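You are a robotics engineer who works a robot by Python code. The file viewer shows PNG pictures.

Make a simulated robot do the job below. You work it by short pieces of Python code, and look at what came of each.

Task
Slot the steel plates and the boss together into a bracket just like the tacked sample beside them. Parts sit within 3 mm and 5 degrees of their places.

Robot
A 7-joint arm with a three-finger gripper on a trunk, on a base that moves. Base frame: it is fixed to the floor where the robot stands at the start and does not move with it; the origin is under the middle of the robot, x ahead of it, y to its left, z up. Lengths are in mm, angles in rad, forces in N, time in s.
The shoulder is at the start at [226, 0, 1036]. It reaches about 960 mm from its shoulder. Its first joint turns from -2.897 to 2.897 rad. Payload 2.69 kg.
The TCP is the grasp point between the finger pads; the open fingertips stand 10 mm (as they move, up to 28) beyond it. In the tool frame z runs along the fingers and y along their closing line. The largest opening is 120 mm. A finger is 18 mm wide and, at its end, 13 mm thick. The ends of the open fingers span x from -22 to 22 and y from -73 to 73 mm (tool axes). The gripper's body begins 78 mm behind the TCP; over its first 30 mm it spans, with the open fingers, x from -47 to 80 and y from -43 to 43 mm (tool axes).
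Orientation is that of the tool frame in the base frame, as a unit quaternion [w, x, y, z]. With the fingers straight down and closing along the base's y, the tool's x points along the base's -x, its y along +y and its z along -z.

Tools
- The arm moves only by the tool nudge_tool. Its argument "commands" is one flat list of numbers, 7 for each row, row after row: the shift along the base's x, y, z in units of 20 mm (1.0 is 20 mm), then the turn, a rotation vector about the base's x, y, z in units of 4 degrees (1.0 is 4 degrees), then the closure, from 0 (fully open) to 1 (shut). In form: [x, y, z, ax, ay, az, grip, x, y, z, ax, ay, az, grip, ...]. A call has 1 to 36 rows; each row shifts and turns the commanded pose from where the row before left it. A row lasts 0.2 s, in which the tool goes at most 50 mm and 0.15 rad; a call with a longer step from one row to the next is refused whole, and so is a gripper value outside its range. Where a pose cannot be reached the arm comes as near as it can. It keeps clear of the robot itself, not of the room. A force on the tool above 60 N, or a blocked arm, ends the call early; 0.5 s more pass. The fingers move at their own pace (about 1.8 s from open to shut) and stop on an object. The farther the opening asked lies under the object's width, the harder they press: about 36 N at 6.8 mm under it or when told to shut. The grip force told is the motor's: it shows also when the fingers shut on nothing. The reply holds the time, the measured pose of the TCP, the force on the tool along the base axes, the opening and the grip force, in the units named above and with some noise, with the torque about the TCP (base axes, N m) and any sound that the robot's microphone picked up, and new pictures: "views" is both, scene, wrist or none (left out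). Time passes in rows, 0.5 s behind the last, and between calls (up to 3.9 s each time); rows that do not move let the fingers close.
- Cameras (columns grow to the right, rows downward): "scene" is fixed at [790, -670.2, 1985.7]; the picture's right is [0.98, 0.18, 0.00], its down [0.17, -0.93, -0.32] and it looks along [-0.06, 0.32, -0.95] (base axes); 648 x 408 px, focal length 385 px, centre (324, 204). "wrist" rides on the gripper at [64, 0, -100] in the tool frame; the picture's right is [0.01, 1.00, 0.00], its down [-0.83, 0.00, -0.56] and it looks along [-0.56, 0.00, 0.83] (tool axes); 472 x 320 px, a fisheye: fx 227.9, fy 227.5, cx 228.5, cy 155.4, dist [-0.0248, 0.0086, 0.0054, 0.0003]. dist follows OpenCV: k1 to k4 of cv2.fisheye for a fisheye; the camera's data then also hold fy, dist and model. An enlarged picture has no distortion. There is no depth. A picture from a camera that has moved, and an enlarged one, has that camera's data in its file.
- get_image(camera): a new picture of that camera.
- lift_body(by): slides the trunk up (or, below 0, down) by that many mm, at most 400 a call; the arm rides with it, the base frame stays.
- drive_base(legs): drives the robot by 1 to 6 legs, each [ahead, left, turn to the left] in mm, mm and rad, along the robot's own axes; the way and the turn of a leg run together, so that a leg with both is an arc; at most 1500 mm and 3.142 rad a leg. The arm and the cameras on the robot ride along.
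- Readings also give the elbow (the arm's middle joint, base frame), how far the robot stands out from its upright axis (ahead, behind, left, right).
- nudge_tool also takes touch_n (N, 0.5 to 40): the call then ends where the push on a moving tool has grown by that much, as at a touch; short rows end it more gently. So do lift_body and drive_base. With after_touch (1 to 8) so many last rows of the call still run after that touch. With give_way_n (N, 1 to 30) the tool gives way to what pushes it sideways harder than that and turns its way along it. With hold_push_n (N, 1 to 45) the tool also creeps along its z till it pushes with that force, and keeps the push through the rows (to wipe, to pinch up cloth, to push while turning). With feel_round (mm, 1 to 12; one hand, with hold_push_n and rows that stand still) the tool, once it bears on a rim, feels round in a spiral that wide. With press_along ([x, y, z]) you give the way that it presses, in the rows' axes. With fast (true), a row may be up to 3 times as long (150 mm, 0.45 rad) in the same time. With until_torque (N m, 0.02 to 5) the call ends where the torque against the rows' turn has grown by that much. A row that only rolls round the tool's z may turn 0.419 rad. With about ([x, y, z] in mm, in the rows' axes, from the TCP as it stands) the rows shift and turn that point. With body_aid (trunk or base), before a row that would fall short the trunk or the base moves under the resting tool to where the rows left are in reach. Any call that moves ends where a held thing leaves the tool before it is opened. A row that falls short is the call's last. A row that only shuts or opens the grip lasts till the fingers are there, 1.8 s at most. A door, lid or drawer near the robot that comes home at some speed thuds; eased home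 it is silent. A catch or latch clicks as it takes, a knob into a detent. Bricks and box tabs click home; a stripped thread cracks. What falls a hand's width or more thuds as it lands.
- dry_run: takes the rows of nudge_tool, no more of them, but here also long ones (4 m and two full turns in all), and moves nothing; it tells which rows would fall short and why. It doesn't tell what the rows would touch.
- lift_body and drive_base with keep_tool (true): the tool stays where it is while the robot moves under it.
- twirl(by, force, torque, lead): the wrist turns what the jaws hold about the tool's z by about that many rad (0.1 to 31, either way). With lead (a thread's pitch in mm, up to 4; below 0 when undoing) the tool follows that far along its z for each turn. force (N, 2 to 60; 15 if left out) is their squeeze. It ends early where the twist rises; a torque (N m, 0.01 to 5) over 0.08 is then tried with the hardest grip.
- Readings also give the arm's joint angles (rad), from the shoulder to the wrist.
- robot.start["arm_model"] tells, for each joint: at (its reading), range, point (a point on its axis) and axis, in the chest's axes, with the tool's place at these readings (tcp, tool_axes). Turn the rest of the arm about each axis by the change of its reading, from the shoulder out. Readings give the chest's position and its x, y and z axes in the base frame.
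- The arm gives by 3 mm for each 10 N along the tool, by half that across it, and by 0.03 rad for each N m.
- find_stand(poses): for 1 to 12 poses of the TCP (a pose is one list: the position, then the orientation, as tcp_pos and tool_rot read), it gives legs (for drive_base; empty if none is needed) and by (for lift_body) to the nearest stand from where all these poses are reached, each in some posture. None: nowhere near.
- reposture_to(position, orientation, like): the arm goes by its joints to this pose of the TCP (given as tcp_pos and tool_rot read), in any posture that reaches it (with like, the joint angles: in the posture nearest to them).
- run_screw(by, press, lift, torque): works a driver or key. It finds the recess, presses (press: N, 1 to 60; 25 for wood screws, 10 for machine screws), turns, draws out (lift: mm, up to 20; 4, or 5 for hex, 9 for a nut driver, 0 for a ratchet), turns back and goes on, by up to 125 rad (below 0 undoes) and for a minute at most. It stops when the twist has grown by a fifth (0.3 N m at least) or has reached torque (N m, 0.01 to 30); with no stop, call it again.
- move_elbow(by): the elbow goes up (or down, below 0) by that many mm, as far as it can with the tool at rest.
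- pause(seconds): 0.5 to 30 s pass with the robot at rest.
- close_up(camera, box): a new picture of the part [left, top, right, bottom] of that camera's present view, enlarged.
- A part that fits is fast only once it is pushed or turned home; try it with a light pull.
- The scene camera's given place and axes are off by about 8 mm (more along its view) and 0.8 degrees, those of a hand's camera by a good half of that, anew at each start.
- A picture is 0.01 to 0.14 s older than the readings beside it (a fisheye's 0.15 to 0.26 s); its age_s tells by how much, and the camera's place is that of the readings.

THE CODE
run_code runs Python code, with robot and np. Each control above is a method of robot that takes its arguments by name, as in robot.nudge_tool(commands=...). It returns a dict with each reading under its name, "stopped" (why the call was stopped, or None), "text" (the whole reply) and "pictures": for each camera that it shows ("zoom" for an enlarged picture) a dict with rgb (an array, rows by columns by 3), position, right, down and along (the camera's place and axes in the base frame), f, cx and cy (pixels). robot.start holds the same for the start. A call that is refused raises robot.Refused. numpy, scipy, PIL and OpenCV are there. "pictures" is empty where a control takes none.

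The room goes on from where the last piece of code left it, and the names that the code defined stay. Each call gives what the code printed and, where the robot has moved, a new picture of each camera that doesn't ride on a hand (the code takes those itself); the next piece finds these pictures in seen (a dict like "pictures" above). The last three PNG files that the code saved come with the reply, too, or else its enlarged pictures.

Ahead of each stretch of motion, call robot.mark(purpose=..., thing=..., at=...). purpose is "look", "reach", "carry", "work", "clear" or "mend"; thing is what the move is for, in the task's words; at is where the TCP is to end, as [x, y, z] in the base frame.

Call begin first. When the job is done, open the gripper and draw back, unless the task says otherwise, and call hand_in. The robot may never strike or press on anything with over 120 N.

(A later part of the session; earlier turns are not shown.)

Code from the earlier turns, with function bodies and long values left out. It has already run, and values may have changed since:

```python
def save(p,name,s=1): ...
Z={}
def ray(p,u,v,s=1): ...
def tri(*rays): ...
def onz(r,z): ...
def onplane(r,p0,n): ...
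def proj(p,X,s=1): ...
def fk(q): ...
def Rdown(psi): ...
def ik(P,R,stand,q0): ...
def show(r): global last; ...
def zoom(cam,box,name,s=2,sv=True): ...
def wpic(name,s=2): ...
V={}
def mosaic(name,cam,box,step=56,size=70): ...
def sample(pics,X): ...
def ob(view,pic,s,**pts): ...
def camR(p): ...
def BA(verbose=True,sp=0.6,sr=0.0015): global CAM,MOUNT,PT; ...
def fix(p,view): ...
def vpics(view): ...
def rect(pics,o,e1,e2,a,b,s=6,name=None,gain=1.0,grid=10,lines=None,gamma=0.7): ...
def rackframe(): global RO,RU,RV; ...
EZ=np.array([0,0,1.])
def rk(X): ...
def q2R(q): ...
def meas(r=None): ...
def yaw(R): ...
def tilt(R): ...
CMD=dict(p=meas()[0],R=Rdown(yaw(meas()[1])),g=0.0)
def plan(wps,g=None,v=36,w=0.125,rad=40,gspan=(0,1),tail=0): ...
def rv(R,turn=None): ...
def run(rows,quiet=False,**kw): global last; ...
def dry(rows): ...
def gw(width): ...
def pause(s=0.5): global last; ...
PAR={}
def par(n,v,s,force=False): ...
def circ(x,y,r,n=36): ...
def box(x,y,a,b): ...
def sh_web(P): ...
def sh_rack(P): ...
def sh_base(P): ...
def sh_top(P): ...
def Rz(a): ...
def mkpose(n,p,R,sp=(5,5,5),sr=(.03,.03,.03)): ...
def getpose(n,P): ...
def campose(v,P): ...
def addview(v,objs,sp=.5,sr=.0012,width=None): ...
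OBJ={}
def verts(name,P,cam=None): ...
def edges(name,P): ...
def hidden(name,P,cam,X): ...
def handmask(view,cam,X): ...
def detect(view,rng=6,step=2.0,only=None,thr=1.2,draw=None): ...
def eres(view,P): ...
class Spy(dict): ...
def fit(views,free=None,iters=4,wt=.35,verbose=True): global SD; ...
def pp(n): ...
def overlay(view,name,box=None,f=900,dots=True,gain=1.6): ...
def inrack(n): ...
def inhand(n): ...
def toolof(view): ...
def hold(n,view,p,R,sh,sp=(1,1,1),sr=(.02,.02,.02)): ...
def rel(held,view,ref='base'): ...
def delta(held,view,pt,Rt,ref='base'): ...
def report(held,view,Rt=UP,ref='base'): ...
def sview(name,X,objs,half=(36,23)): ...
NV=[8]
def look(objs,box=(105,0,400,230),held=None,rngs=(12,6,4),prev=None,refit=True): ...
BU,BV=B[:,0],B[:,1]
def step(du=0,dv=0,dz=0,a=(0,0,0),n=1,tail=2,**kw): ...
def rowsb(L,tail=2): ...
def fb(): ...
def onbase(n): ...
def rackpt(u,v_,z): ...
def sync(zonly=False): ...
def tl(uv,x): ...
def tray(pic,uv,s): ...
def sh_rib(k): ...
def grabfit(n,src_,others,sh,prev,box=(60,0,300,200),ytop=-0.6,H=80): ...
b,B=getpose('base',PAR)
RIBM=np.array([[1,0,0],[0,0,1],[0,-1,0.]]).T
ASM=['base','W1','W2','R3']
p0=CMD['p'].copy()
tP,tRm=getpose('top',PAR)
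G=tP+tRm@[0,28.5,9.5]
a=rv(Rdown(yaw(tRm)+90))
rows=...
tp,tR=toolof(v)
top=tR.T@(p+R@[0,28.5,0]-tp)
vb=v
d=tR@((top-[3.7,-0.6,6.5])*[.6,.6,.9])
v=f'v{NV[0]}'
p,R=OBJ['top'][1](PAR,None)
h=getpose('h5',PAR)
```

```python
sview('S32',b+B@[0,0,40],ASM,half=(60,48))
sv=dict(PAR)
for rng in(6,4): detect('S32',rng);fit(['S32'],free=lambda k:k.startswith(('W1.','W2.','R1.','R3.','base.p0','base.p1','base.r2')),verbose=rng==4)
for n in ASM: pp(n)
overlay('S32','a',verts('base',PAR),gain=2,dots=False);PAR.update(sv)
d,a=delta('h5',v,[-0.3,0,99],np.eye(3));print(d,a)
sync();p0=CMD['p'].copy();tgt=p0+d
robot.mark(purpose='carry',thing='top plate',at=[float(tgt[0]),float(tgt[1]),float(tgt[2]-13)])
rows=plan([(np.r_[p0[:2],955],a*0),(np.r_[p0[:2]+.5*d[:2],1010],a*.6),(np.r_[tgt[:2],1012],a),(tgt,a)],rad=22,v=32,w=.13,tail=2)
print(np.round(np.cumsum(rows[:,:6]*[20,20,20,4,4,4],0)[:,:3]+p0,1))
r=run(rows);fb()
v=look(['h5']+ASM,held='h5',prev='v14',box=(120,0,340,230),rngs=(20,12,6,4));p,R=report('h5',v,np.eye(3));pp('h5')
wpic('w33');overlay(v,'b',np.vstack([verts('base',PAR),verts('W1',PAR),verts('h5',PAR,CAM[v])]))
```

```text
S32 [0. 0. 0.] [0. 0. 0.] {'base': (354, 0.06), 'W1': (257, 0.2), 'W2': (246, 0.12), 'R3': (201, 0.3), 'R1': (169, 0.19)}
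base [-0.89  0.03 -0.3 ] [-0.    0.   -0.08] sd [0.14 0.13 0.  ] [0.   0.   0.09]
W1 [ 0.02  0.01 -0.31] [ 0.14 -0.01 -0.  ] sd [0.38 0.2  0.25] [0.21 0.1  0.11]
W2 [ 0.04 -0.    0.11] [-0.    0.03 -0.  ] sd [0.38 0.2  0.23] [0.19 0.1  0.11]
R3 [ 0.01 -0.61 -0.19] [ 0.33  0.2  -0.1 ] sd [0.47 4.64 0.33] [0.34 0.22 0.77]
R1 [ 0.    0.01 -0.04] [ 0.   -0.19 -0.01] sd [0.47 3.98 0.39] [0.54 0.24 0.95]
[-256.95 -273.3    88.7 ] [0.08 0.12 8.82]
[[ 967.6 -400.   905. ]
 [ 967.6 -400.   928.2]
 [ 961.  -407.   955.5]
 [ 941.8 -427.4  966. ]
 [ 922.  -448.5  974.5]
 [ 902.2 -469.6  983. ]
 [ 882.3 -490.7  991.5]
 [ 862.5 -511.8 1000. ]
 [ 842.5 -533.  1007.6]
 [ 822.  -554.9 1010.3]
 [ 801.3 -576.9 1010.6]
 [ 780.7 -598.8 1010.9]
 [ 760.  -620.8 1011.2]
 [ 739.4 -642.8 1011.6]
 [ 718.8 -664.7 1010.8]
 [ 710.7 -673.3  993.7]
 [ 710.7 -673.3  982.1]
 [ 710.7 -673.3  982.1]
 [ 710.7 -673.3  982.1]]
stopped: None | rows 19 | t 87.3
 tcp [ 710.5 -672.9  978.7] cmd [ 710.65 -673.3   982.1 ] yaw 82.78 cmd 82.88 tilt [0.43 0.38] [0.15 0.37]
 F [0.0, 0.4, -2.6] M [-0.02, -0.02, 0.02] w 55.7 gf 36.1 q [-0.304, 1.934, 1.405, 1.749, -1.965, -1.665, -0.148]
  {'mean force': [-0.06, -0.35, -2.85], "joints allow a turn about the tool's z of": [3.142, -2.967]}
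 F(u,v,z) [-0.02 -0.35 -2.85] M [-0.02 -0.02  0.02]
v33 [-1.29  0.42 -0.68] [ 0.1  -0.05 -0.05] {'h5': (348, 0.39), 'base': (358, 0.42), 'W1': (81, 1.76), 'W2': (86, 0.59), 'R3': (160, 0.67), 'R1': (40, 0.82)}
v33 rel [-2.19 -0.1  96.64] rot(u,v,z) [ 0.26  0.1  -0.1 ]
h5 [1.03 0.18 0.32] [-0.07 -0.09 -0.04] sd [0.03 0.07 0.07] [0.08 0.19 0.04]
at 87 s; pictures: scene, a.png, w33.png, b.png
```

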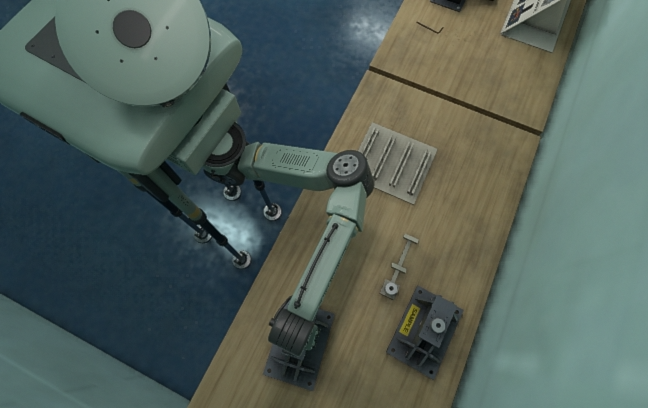

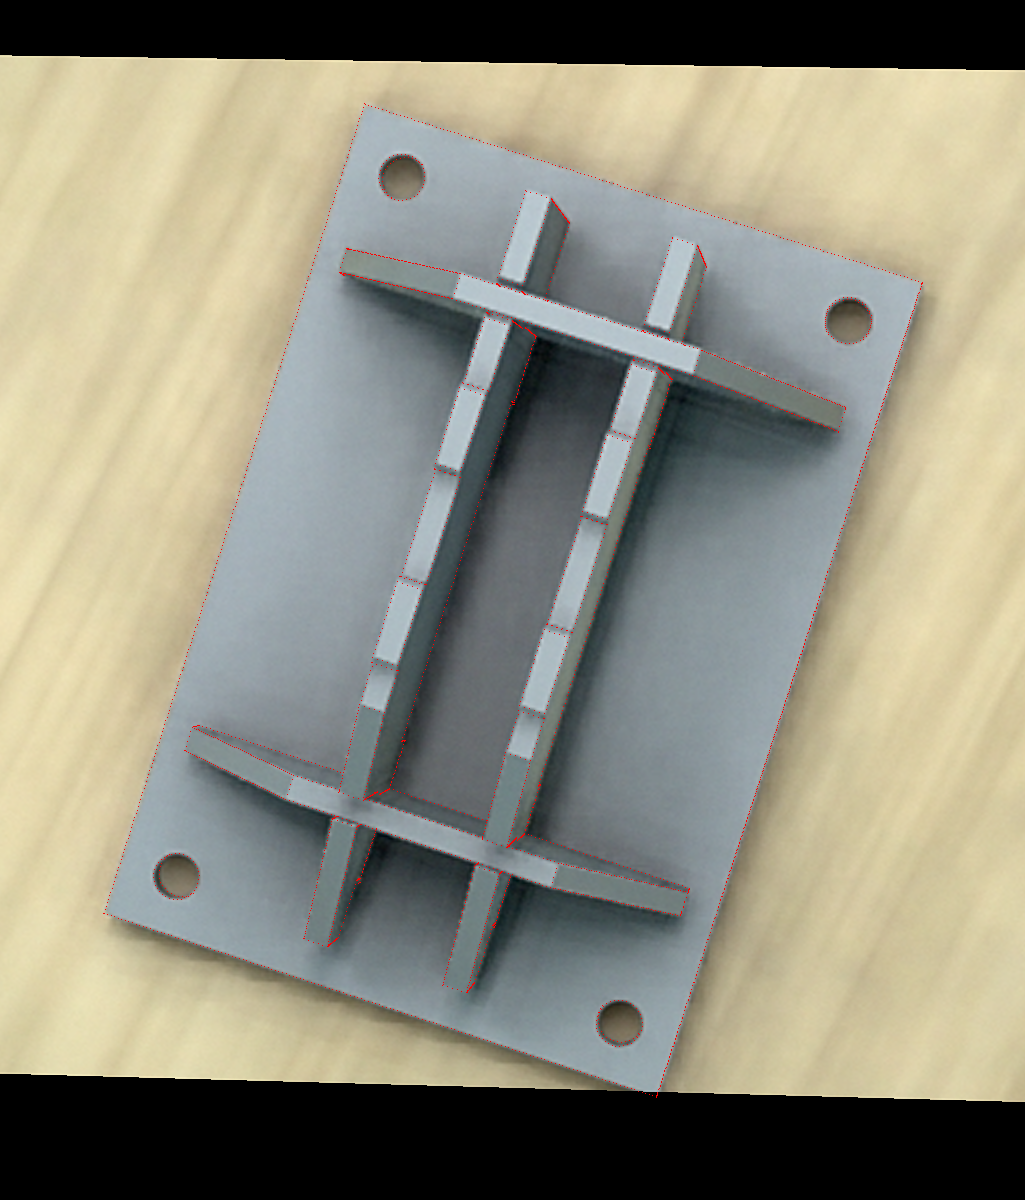

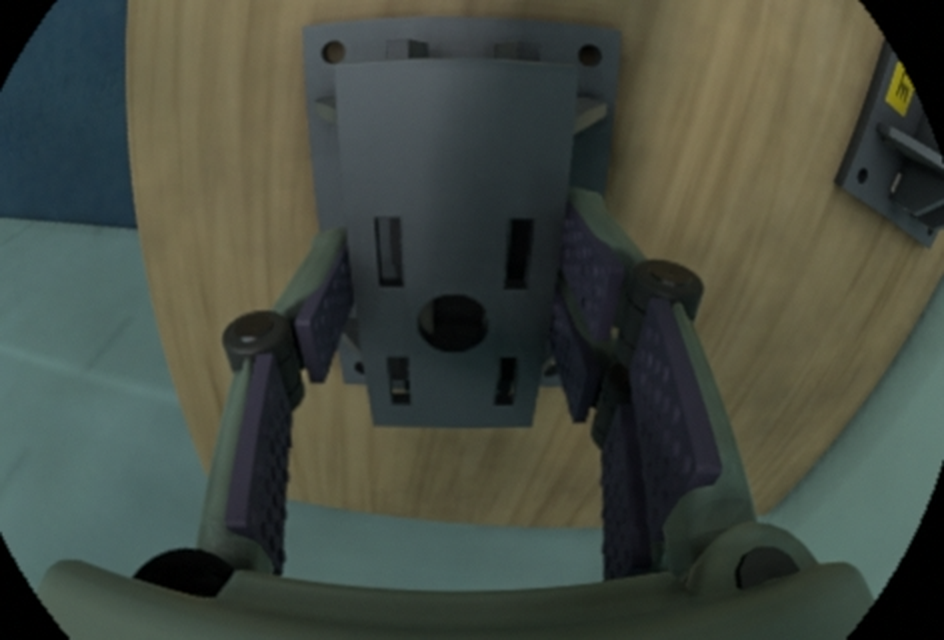

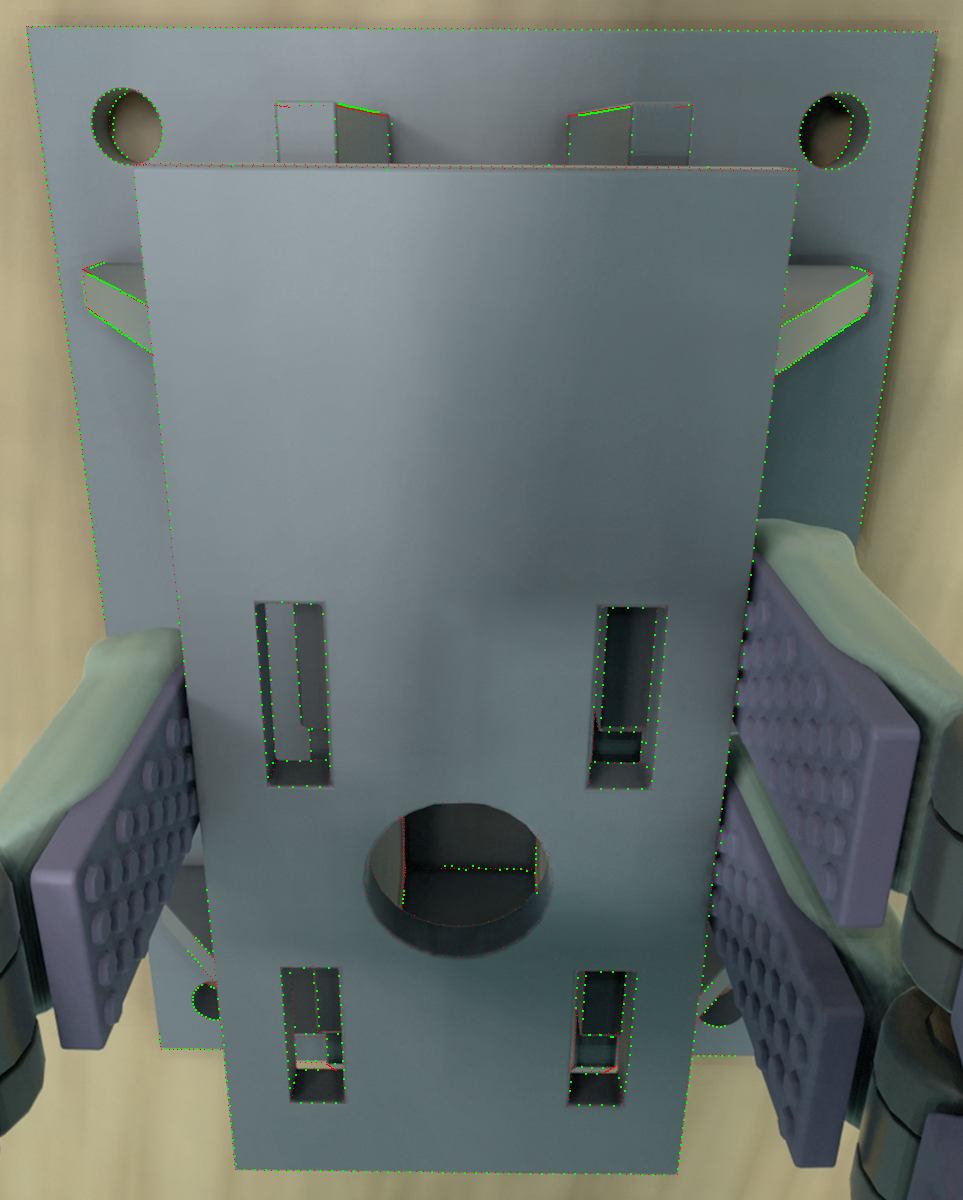

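```python
for rng in(5,4):
    detect(v,rng);fit([v],free=lambda k:k.startswith((v+'.','h5.','W1.','W2.','R3.')),verbose=rng==4)
p,R=report('h5',v,np.eye(3))
def tabs():
    for n in('W1','W2'):
        q,Q=getpose(n,PAR);print(n,[q+Q@[s,86,0] for s in(35,-10)])
tabs()
sync()
rows=rowsb([(0.7,0,-2.2),(0.4,0,-1.8),(0.2,0,-1.0),(0.3,0,-0.7),(0.3,0,-0.4)]);rows[0][3:6]=(-0.2*BU+0.1*EZ)/4
r=run(rows);fb()
v=look(['h5']+ASM,held='h5',prev=v,box=(120,0,340,230),rngs=(12,6,4));p,R=report('h5',v,np.eye(3))
zoom('wrist',[175,95,280,215],'f1')
```

```text
v33 [-0.8   0.67 -0.85] [ 0.04  0.07 -0.04] {'h5': (346, 0.39), 'base': (360, 0.21), 'W1': (80, 0.27), 'W2': (86, 0.14), 'R3': (161, 0.25), 'R1': (47, 0.79)}
v33 rel [-1.94  0.05 96.58] rot(u,v,z) [ 0.18  0.21 -0.09]
W1 [array([-17.25,  35.32,  86.02]), array([-17.22,  -9.68,  86.04])]
W2 [array([16.92, 35.22, 85.97]), array([16.94, -9.78, 86.01])]
stopped: None | rows 7 | t 88.8
 tcp [ 711.2 -674.5  973.5] cmd [ 712.39 -673.14  972.6 ] yaw 82.87 cmd 82.88 tilt [-0.08  0.09] [0.23 0.4 ]
 F [-0.1, 0.6, -1.9] M [0.04, -0.03, 0.01] w 55.7 gf 35.7 q [-0.307, 1.923, 1.41, 1.752, -1.951, -1.655, -0.147]
  {'mean force': [0.54, 0.37, -2.14], "joints allow a turn about the tool's z of": [3.142, -2.967]}
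 F(u,v,z) [ 0.49  0.43 -2.14] M [ 0.04 -0.02  0.01]
v34 [-0.03 -0.36  0.32] [-0.13  0.    0.01] {'h5': (369, 0.44), 'base': (360, 0.15), 'W1': (88, 0.38), 'W2': (90, 0.16), 'R3': (177, 0.23), 'R1': (39, 1.15)}
v34 rel [ 0.81 -0.9  92.17] rot(u,v,z) [-0.36  0.03 -0.08]
at 89 s; pictures: scene, f1.png
```

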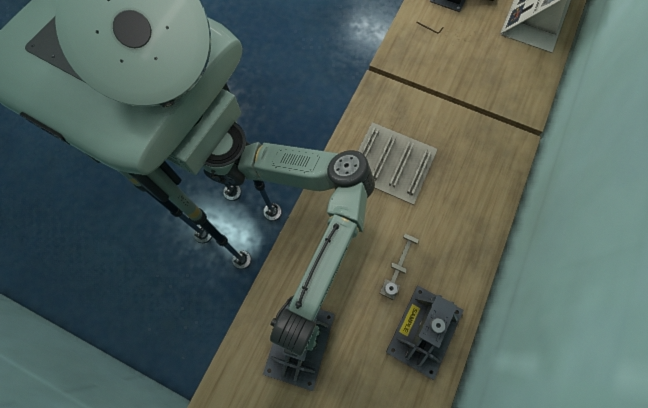

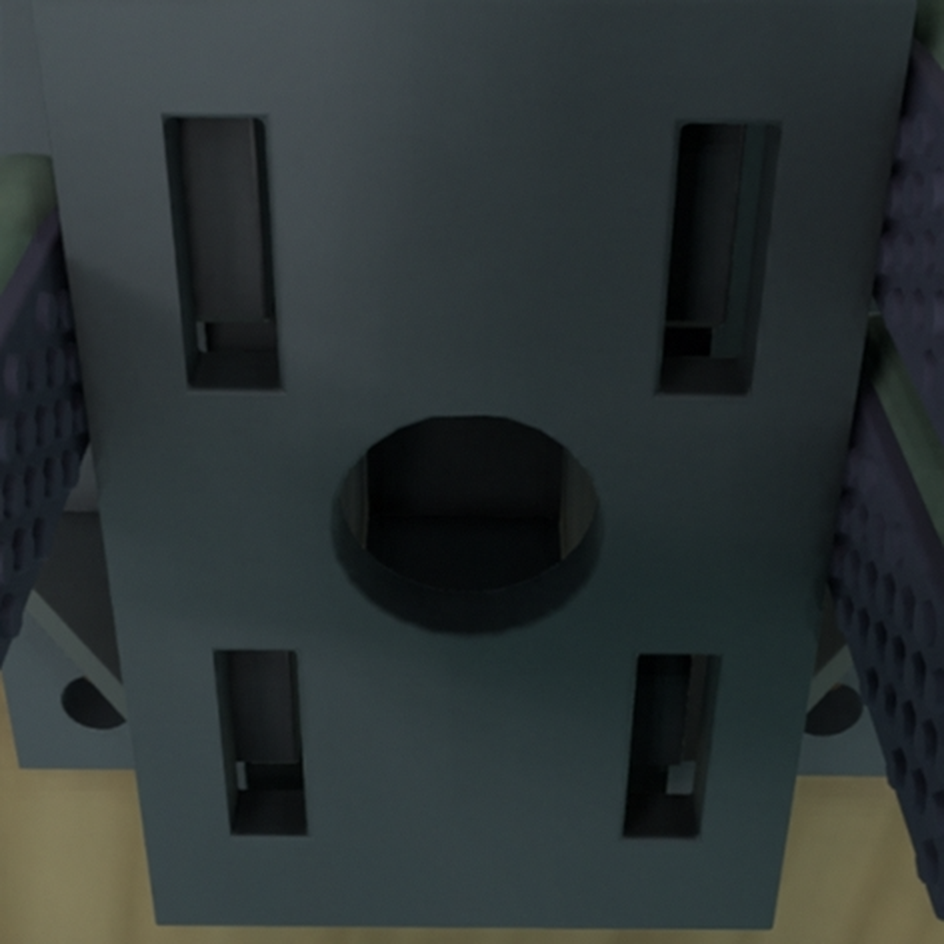

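```python
r=run(rowsb([(0,0.5,-1.0),(-0.3,0,-0.4),(-0.3,0,-0.3),(-0.3,0,-0.3),(-0.3,0,-0.2)]));fb()
v=look(['h5']+ASM,held='h5',prev=v,box=(120,0,340,230),rngs=(12,6,4));p,R=report('h5',v,np.eye(3))
zoom('wrist',[175,95,280,215],'f1')
```

```text
stopped: None | rows 7 | t 90.3
 tcp [ 710.  -673.7  971.5] cmd [ 711.26 -672.49  970.4 ] yaw 82.87 cmd 82.88 tilt [0.02 0.32] [0.23 0.4 ]
 F [1.1, 0.6, -3.1] M [0.04, 0.01, 0.0] w 55.7 gf 36.3 q [-0.309, 1.92, 1.41, 1.759, -1.95, -1.653, -0.152]
  {'mean force': [0.49, 0.84, -2.71], "joints allow a turn about the tool's z of": [3.142, -2.967]}
 F(u,v,z) [ 0.38  0.89 -2.71] M [0.04 0.01 0.  ]
v35 [-0.01 -1.22 -0.01] [-0.02  0.14 -0.06] {'h5': (326, 0.54), 'base': (359, 0.21), 'W1': (76, 0.59), 'W2': (73, 0.27), 'R3': (190, 0.27), 'R1': (46, 1.07)}
v35 rel [-0.19  0.13 89.9 ] rot(u,v,z) [-0.31  0.19 -0.02]
at 90 s; pictures: scene, f1.png
```

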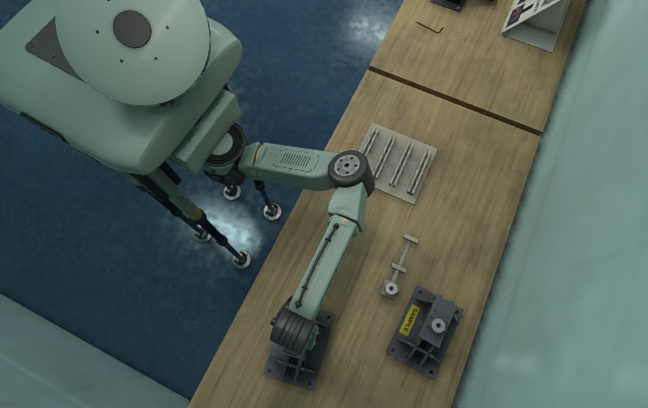

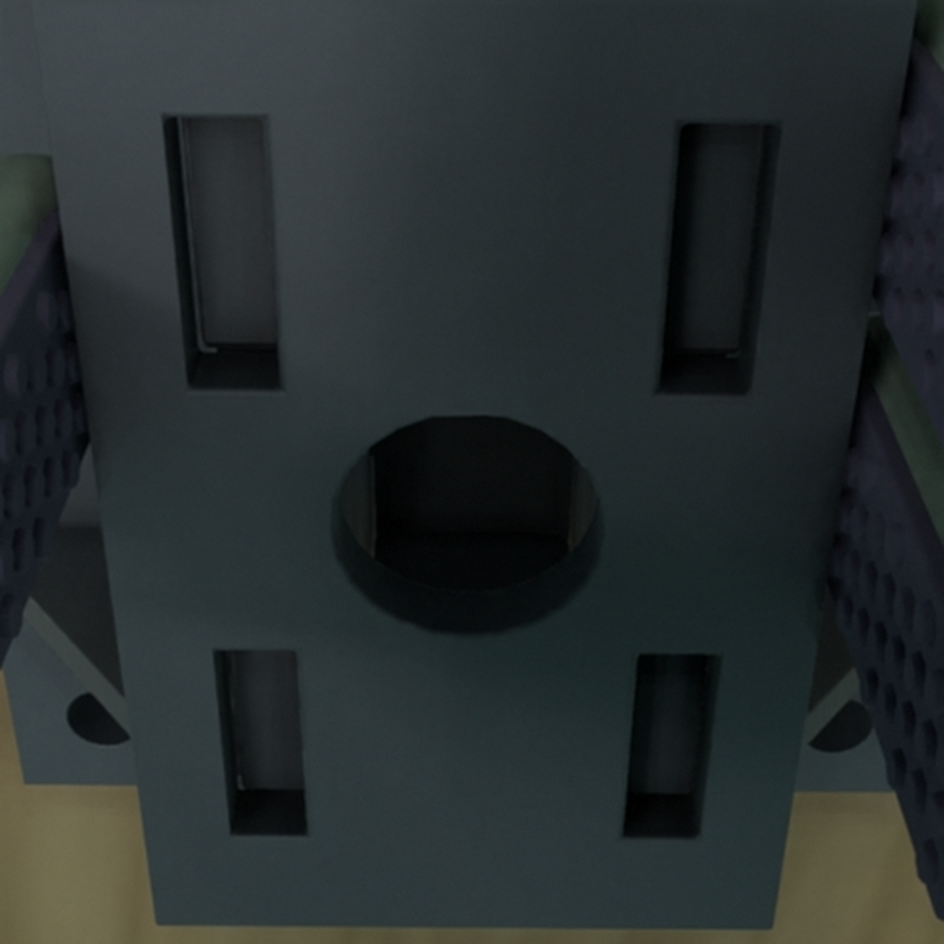

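```python
r=run(rowsb([(0,0,-2),(0,0,-2),(0,0,-1.2),(0,0,-0.8)]),touch_n=10);fb()
v=look(['h5']+ASM,held='h5',prev=v,box=(120,0,340,230),rngs=(12,6,4));p,R=report('h5',v,np.eye(3));vtop=v
zoom('wrist',[175,95,280,215],'f1',s=1.5)
# boss: triangulate the top face's centre, then fit circles
X,e=tri(ray(fix(Z['top'],'S'),257,325),ray(fix(V[vb]['pics'][-1],vb),459,745,2),ray(fix(Z['w6s'],'v6'),504,716,2));print(X,e)
rect(vpics(vb),X,RU,RV,(-30,30),(-30,30),s=12,name='a',grid=5,gain=2)
rect([fix(Z['top'],'S')],X,RU,RV,(-30,30),(-30,30),s=12,name='b',grid=5,gain=1.3)
q=fix(V[vb]['pics'][-1],vb)
print('block top',tri(ray(fix(Z['top'],'S'),229,281),ray(q,183,270,2)),tri(ray(fix(Z['top'],'S'),300,312),ray(q,755,275,2)))
```

```text
stopped: None | rows 6 | t 91.7
 tcp [ 710.8 -673.3  967.9] cmd [ 711.26 -672.49  964.4 ] yaw 82.94 cmd 82.88 tilt [0.09 0.08] [0.23 0.4 ]
 F [1.2, -0.9, 4.7] M [0.13, -0.06, 0.01] w 55.7 gf 35.9 q [-0.309, 1.915, 1.415, 1.765, -1.943, -1.649, -0.155]
  {'mean force': [1.22, -0.07, 4.19], "joints allow a turn about the tool's z of": [3.142, -2.967]}
 F(u,v,z) [1.22 0.08 4.19] M [ 0.14 -0.04  0.01]
v36 [ 0.68  0.73 -0.32] [-0.02  0.1  -0.04] {'h5': (292, 0.55), 'base': (362, 0.15), 'W1': (118, 0.37), 'W2': (105, 1.19), 'R3': (203, 0.27), 'R1': (47, 1.09)}
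v36 rel [-0.5   0.5  86.01] rot(u,v,z) [-0.17 -0.13 -0.04]
[ 934.24 -515.95  902.84] [0.19474267766924602, 0.27761885056917796, 0.3673849208019331]
block top (array([ 919.2 , -490.08,  878.3 ]), [0.008549234023813508, 0.008549234023974731]) (array([ 961.51, -501.08,  879.1 ]), [0.052408655123717826, 0.0524086551237721])
at 92 s; pictures: scene, f1.png, a.png, b.png
```

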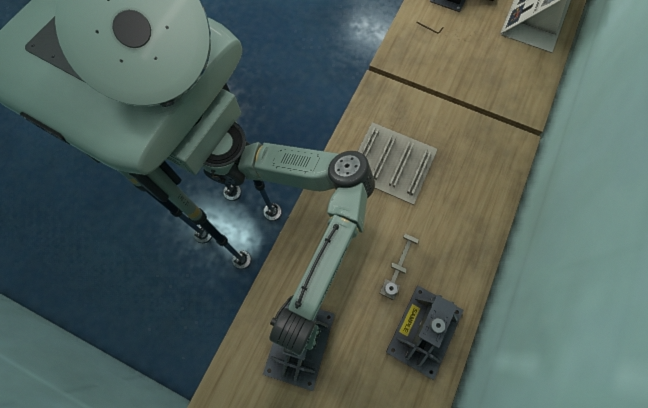

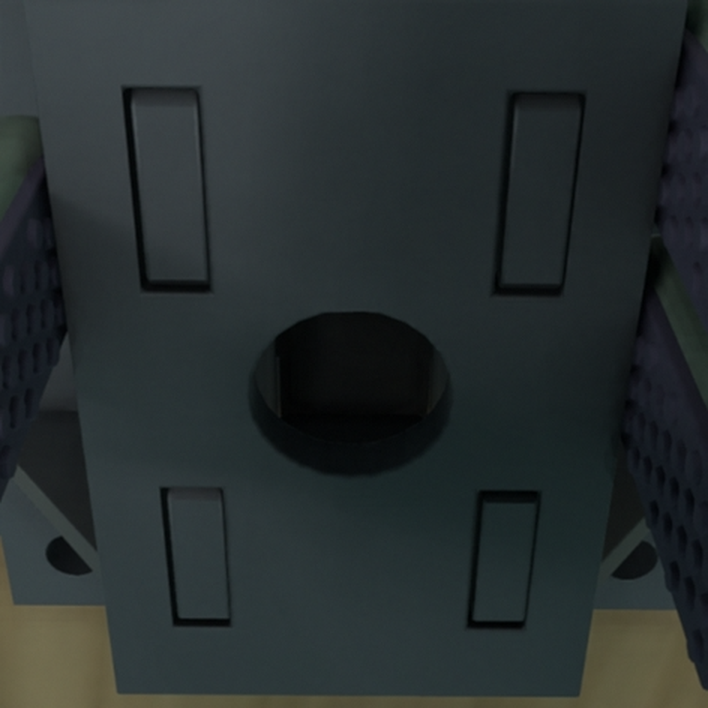

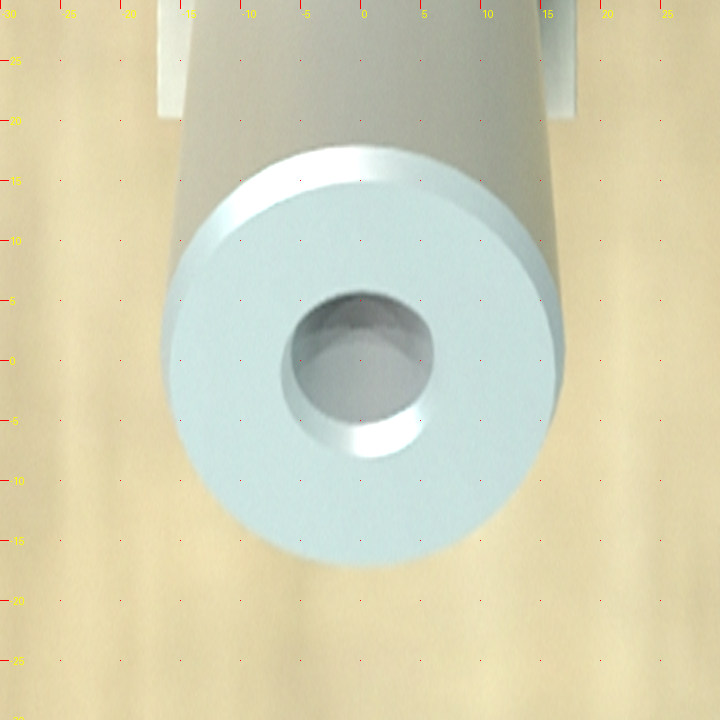

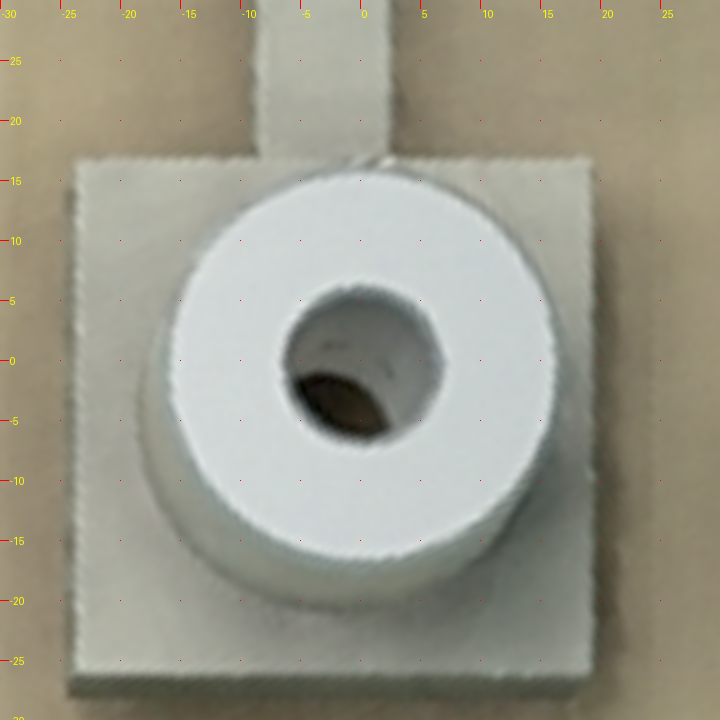

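```python
robot.mark(purpose='clear',thing='top plate',at=[711,-673,1005])
r=run([[0,0,1/20,0,0,0,gw(60)],[0,0,0,0,0,0,gw(68)]]+[[0,0,0,0,0,0,gw(68)]])
pT,RT=rel('h5',vtop);mkpose('TP',[pT[0],pT[1],86],np.eye(3),sp=(.6,.6,.3),sr=(.004,.004,.006));OBJ['TP']=(sh_top,onbase('TP'))
BC=X+0.2*RU-0.7*RV;G=np.r_[BC[:2],906.5];sync();p0=CMD['p'].copy();a=rv(Rdown(yaw(CMD['R'])))
robot.mark(purpose='reach',thing='boss',at=[float(x) for x in G])
rows=plan([(np.r_[p0[:2],1012],a*0),(np.r_[p0[:2]+.5*(G-p0)[:2],1005],a*.5),(np.r_[G[:2],965],a),(G,a)],g=gw(54),gspan=(.35,.7),rad=20,v=30,tail=2)
print(np.round(np.cumsum(rows[:,:6]*[20,20,20,4,4,4],0)[:,:3]+p0,1))
r=run(rows)
wpic('w37');zoom('wrist',[170,80,290,200],'f1')
```

```text
stopped: None | rows 3 | t 92.6
 tcp [ 712.2 -672.9  965.9] cmd [ 711.26 -672.49  965.4 ] yaw 82.94 cmd 82.88 tilt [0.09 0.08] [0.23 0.4 ]
 F [0.1, 0.5, 0.1] M [-0.02, -0.01, 0.01] w 68.6 gf 0.0 q [-0.309, 1.913, 1.417, 1.768, -1.939, -1.648, -0.157]
  {'mean force': [-0.01, 0.16, -0.16], "joints allow a turn about the tool's z of": [3.142, -2.967]}
[[ 712.2 -672.9  977.4]
 [ 713.2 -672.2 1000.3]
 [ 733.8 -657.7 1010.6]
 [ 758.2 -640.5 1009.1]
 [ 782.7 -623.3 1007.6]
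 [ 807.2 -606.1 1006. ]
 [ 831.4 -589.  1001.8]
 [ 854.9 -572.5  993.6]
 [ 878.4 -555.9  985.1]
 [ 901.9 -539.4  976.6]
 [ 925.1 -523.1  967.1]
 [ 934.2 -516.7  941.1]
 [ 934.2 -516.7  918. ]
 [ 934.2 -516.7  906.5]
 [ 934.2 -516.7  906.5]
 [ 934.2 -516.7  906.5]]
stopped: None | rows 16 | t 95.9
 tcp [ 932.6 -517.8  904.4] cmd [ 934.24 -516.68  906.5 ] yaw 82.94 cmd 82.94 tilt [0.17 0.15] [0. 0.]
 F [1.3, -0.1, 0.1] M [-0.01, -0.02, -0.02] w 53.8 gf 0.0 q [-0.686, 1.744, 1.482, 1.574, -1.745, -1.663, 0.44]
  {'mean force': [0.17, -0.72, -0.01], "joints allow a turn about the tool's z of": [2.443, -3.491]}
at 96 s; pictures: scene, w37.png, f1.png
```

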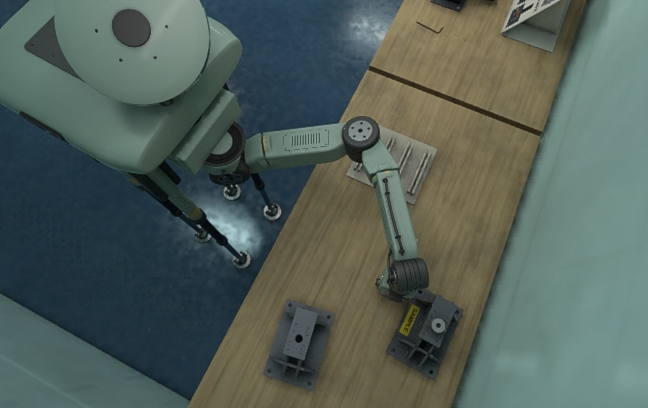

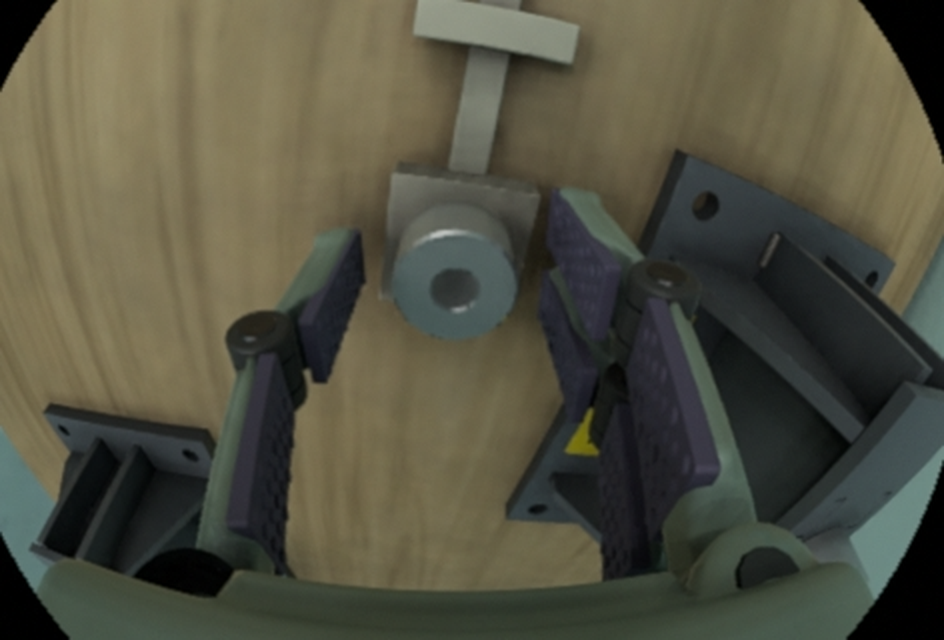

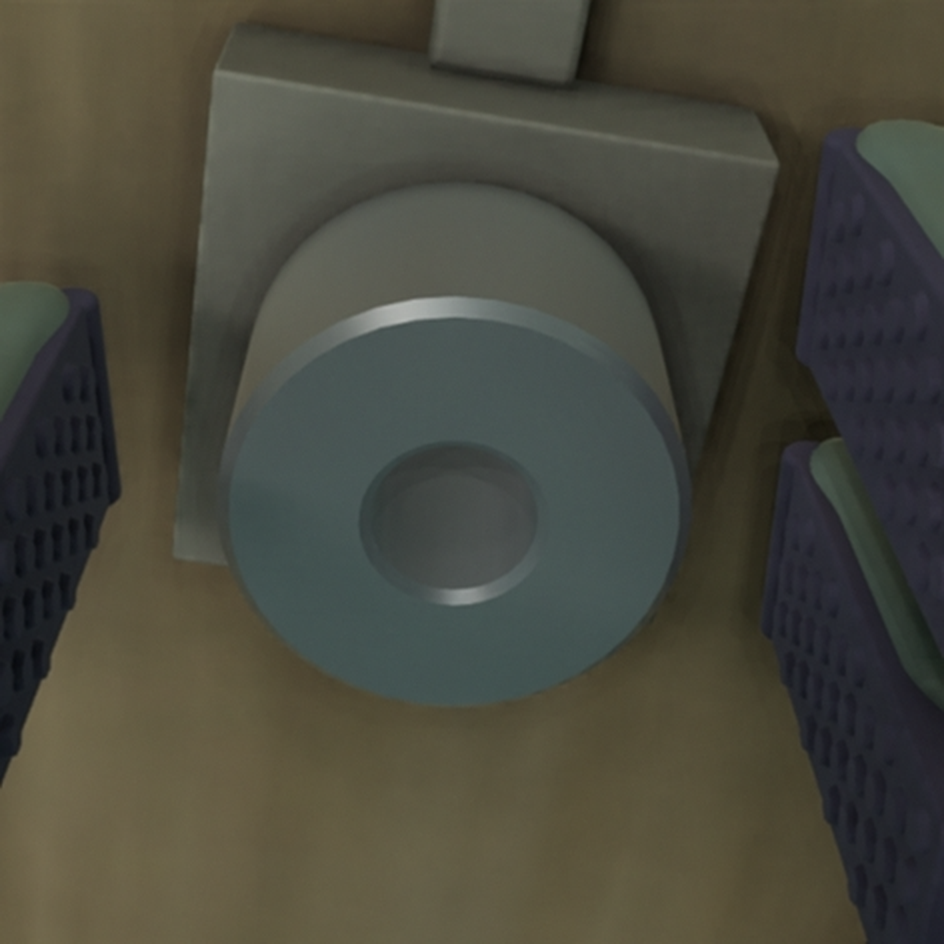

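```python
par('oR',16.06,.1);par('iR',6.8,.3);par('BR',17.06,.1);par('BH',23,1)
sh_bf=lambda P:([circ(0,0,P['oR']),circ(0,0,P['iR'])],(-.3,0))
sh_bb=lambda P:([circ(0,0,P['BR'])],(-P['BH'],-1))
def bossfit(v,free,rngs=(30,14,6,4)):
    for rng in rngs: detect(v,rng,only=['topB'] if rng>10 else None);fit([v],free=free,verbose=rng==4)
v=f'v{NV[0]}';NV[0]+=1;mosaic(v,'wrist',[180,85,275,185]);addview(v,['topB','bossB'],sp=1,sr=.002);CAM[v]=campose(v,PAR)
hold('h6',v,np.r_[BC[:2],902.9],np.eye(3),sh_bb,sp=(3,3,2),sr=(.002,.002,1e-5))
OBJ['topB']=(sh_bf,OBJ['h6'][1]);OBJ['bossB']=(sh_bb,OBJ['h6'][1])
# first guess from the picture's centre of the top face
q=fix(Z['f1'],v);Xc=onz(ray(q,453,522,2),902.9);hold('h6',v,Xc,np.eye(3),sh_bb,sp=(3,3,2),sr=(.002,.002,1e-5))
bossfit(v,lambda k:k.startswith('h6.') or k in('iR','BH','BR'),rngs=(12,6,4));pp('h6');print(getpose('h6',PAR)[0],PAR['iR'],PAR['BH'],PAR['BR'])
overlay(v,'a',verts('bossB',PAR,CAM[v]))
```

```text
v37 [0. 0. 0.] [0. 0. 0.] {'topB': (34, 0.19), 'bossB': (47, 0.17)}
h6 [-0.01 -0.48 -0.35] [ 0. -0. -0.] sd [0.05 0.19 0.35] [0.11 0.11 0.  ]
[ 1.98 -0.2   2.08] 6.815657110310322 22.907467921653858 17.05957471630614
at 96 s; pictures: a.png
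```

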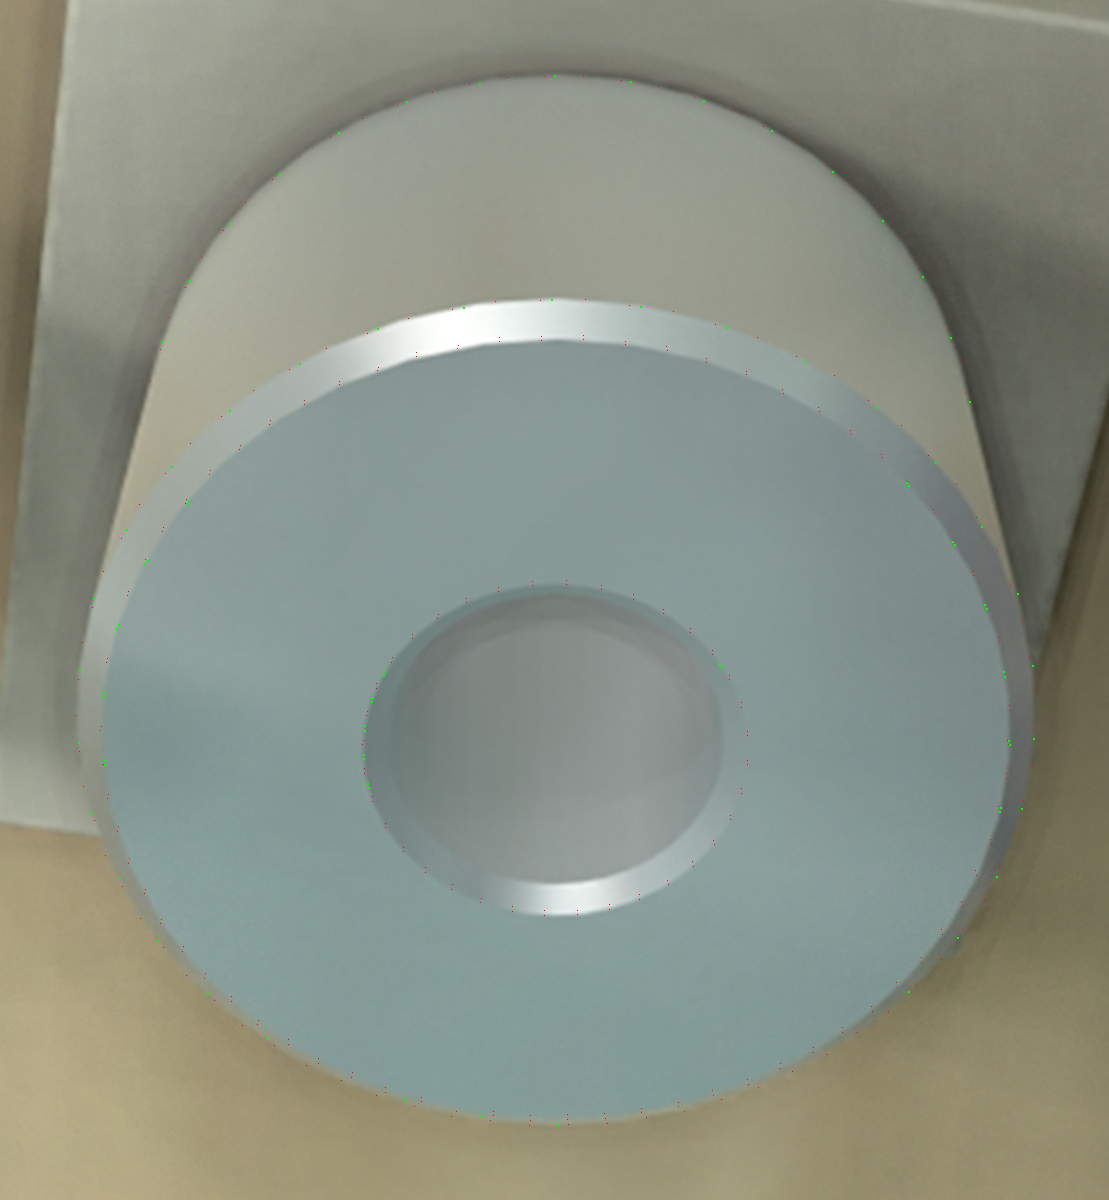

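```python
tp,tR=toolof(v);d=tR@np.array([-1.0,0,0]);sync()
r=run([np.r_[d/20,0,0,0,gw(44)],[0,0,0,0,0,0,gw(22)],[0,0,0,0,0,0,gw(22)],[0,0,0,0,0,0,gw(22)]])
v=f'v{NV[0]}';NV[0]+=1;mosaic(v,'wrist',[180,85,275,185]);addview(v,['topB','bossB'],sp=1,sr=.002);CAM[v]=campose(v,PAR)
p,R=getpose('h6',PAR);mkpose('h6',[3.5,-0.5,p[2]],R,sp=(3,3,2),sr=(.02,.02,1e-5))
bossfit(v,lambda k:k.startswith('h6.'),rngs=(16,8,6,4));pp('h6');print(getpose('h6',PAR)[0])
overlay(v,'a',verts('bossB',PAR,CAM[v]))
sview('S38',b+B@[0,10,86],ASM+['TP'],half=(50,40))
for rng in(6,4): detect('S38',rng);fit(['S38'],free=lambda k:k.startswith(('TP.',)),verbose=rng==4)
pp('TP');print(getpose('TP',PAR)[0]);overlay('S38','b',verts('base',PAR),gain=2,dots=False)
```

```text
stopped: None | rows 4 | t 97.4
 tcp [ 932.7 -518.1  906.3] cmd [ 932.48 -518.79  904.4 ] yaw 82.78 cmd 82.94 tilt [-0.08  0.09] [0.17 0.15]
 F [-0.8, -0.7, -1.2] M [0.01, 0.0, 0.02] w 33.0 gf 36.0 q [-0.688, 1.742, 1.478, 1.576, -1.745, -1.662, 0.44]
  {'mean force': [-0.16, -0.4, 0.01], "joints allow a turn about the tool's z of": [2.443, -3.491]}
v38 [0. 0. 0.] [0. 0. 0.] {'topB': (40, 0.24), 'bossB': (44, 0.16)}
h6 [ 0.35 -0.12  0.08] [ 0.31  0.03 -0.  ] sd [0.04 0.12 0.26] [0.29 0.3  0.  ]
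[ 3.42 -0.14  2.  ]
S38 [0. 0. 0.] [0. 0. 0.] {'base': (261, 0.15), 'W1': (128, 0.28), 'W2': (59, 0.15), 'R3': (163, 0.67), 'R1': (204, 0.24), 'TP': (160, 0.26)}
TP [ 0.31 -0.19 -0.01] [-0.   -0.   -0.05] sd [0.18 0.22 0.3 ] [0.23 0.23 0.22]
[-0.19  0.31 85.99]
at 97 s; pictures: scene, a.png, b.png
```

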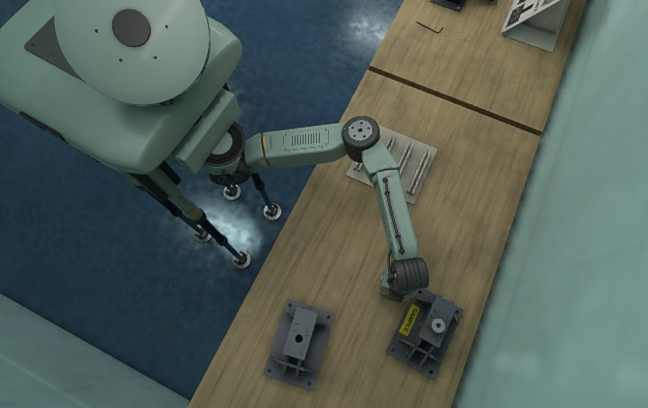

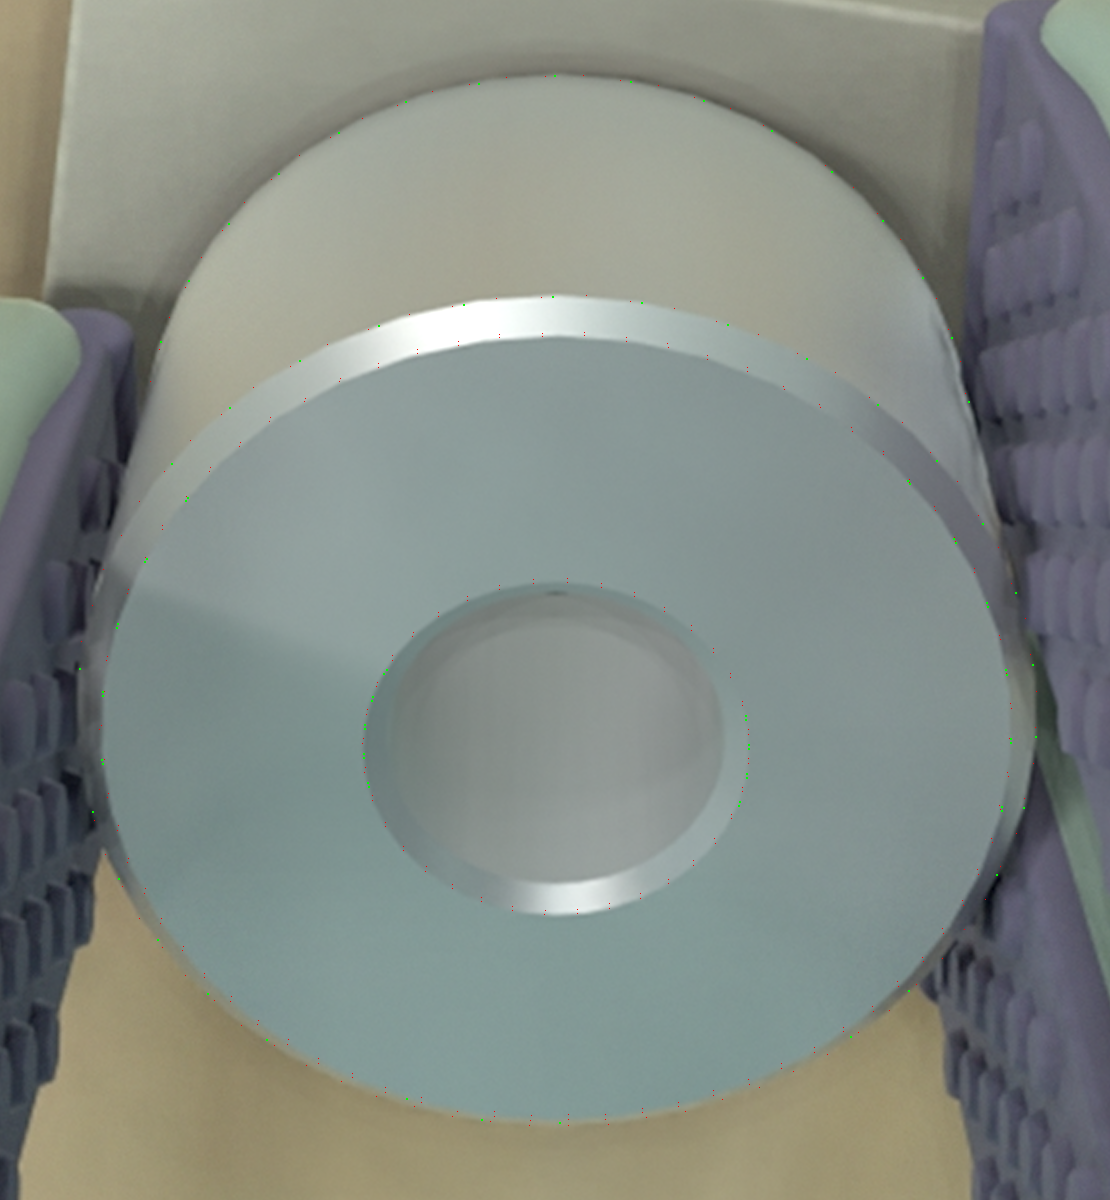

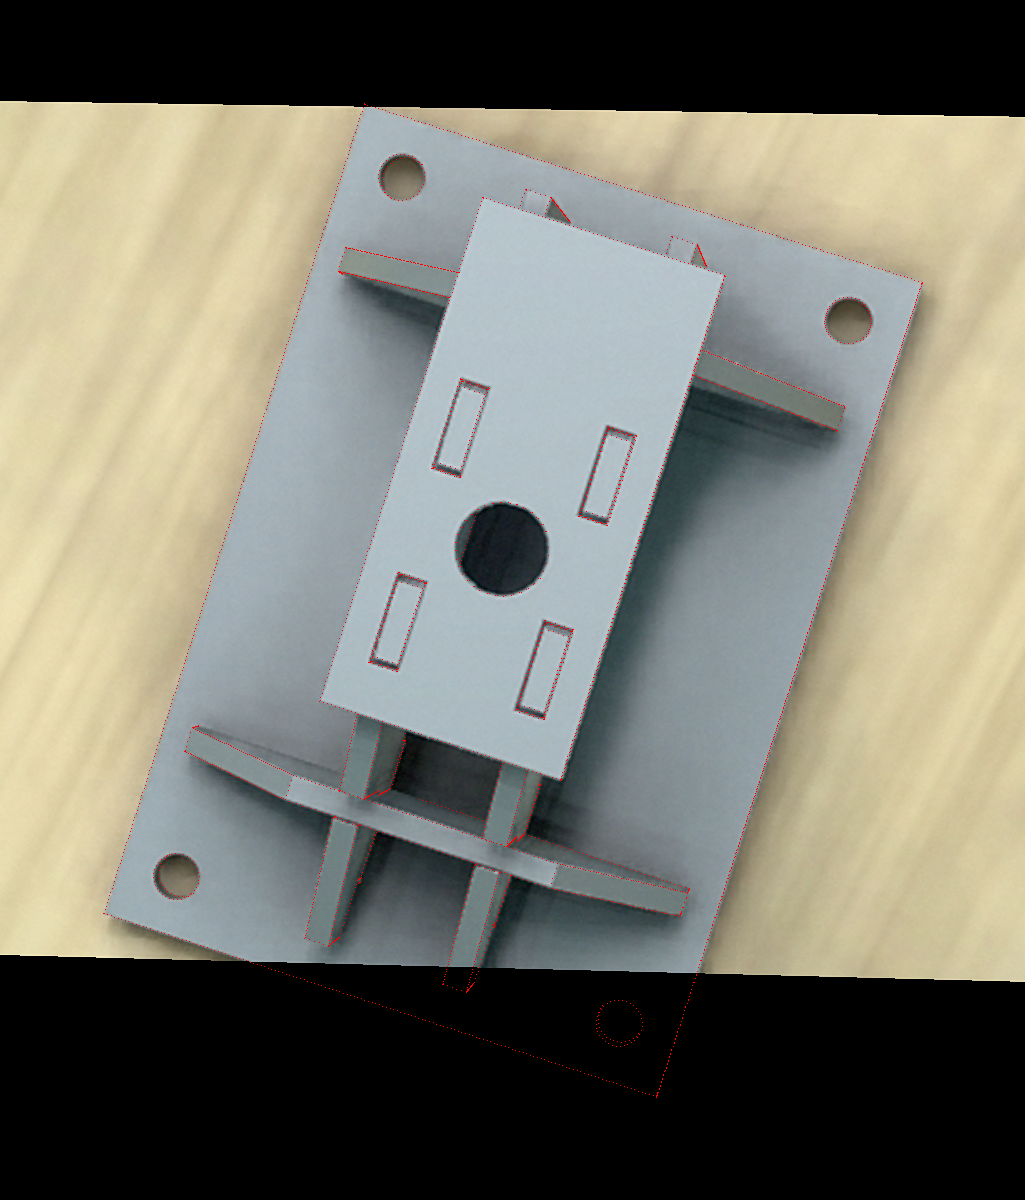

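```python
p,R=OBJ['h6'][1](PAR,CAM[v]);hole=b+B@[-0.2,12.8,129];d=hole-p;print(d)
sync();p0=CMD['p'].copy();tgt=p0+d;a=np.zeros(3)
robot.mark(purpose='carry',thing='boss',at=[float(tgt[0]),float(tgt[1]),float(tgt[2]-19)])
rows=plan([(np.r_[p0[:2],965],a),(np.r_[p0[:2]+.55*d[:2],1028],a),(np.r_[tgt[:2],1032],a),(tgt,a)],rad=20,v=30,tail=2)
print(np.round(np.cumsum(rows[:,:6]*[20,20,20,4,4,4],0)[:,:3]+p0,1))
r=run(rows);fb()
ASM.append('TP')
def bosslook(prev,rngs=(20,12,6,4)):
    v=look(['topB','bossB']+ASM,held='h6',prev=prev,box=(130,0,330,190),rngs=rngs)
    p,R=OBJ['h6'][1](PAR,CAM[v]);t,T=OBJ['TP'][1](PAR,None);ax=T.T@R[:,2];p=T.T@(p-t)-[0,12.5,0];print('top',p,'axis',np.degrees(ax[:2]),'shoulder',p-24*ax,'spigot end?',p-34*ax);return v
v=bosslook('v33');wpic('w39');overlay(v,'a',np.vstack([verts('TP',PAR),verts('bossB',PAR,CAM[v])]))
```

```text
[-224.24 -171.72   99.46]
[[ 932.7 -518.1  917.8]
 [ 932.7 -518.1  940.9]
 [ 924.7 -524.3  967.7]
 [ 903.1 -540.8  980.1]
 [ 881.1 -557.6  991.4]
 [ 859.  -574.5 1002.6]
 [ 837.  -591.4 1013.9]
 [ 814.8 -608.4 1024.5]
 [ 791.3 -626.4 1028.7]
 [ 767.5 -644.6 1029.7]
 [ 743.8 -662.8 1030.6]
 [ 720.  -681.  1031.2]
 [ 708.5 -689.8 1017.3]
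 [ 708.5 -689.8 1005.8]
 [ 708.5 -689.8 1005.8]
 [ 708.5 -689.8 1005.8]]
stopped: None | rows 16 | t 100.7
 tcp [ 707.1 -689.5 1007.3] cmd [ 708.46 -689.82 1005.76] yaw 82.94 cmd 82.78 tilt [-0.15  0.17] [-0.08  0.09]
 F [-0.4, -0.9, -0.8] M [0.04, 0.02, -0.01] w 33.0 gf 35.9 q [-0.253, 1.974, 1.389, 1.662, -1.993, -1.7, -0.133]
  {'mean force': [0.06, 0.4, -1.5], "joints allow a turn about the tool's z of": [3.142, -2.967]}
 F(u,v,z) [ 0.01  0.4  -1.5 ] M [ 0.04  0.02 -0.01]
v39 [1.29 0.15 0.78] [-0.03 -0.03  0.02] {'topB': (30, 0.27), 'bossB': (41, 0.25), 'base': (347, 0.26), 'W1': (76, 0.51), 'W2': (84, 0.27), 'R3': (146, 0.23), 'TP': (143, 0.99)}
top [-0.81 -1.77 45.26] axis [-0.08 -0.13] shoulder [-0.78 -1.72 21.26] spigot end? [-0.77 -1.69 11.26]
at 101 s; pictures: scene, w39.png, a.png
```

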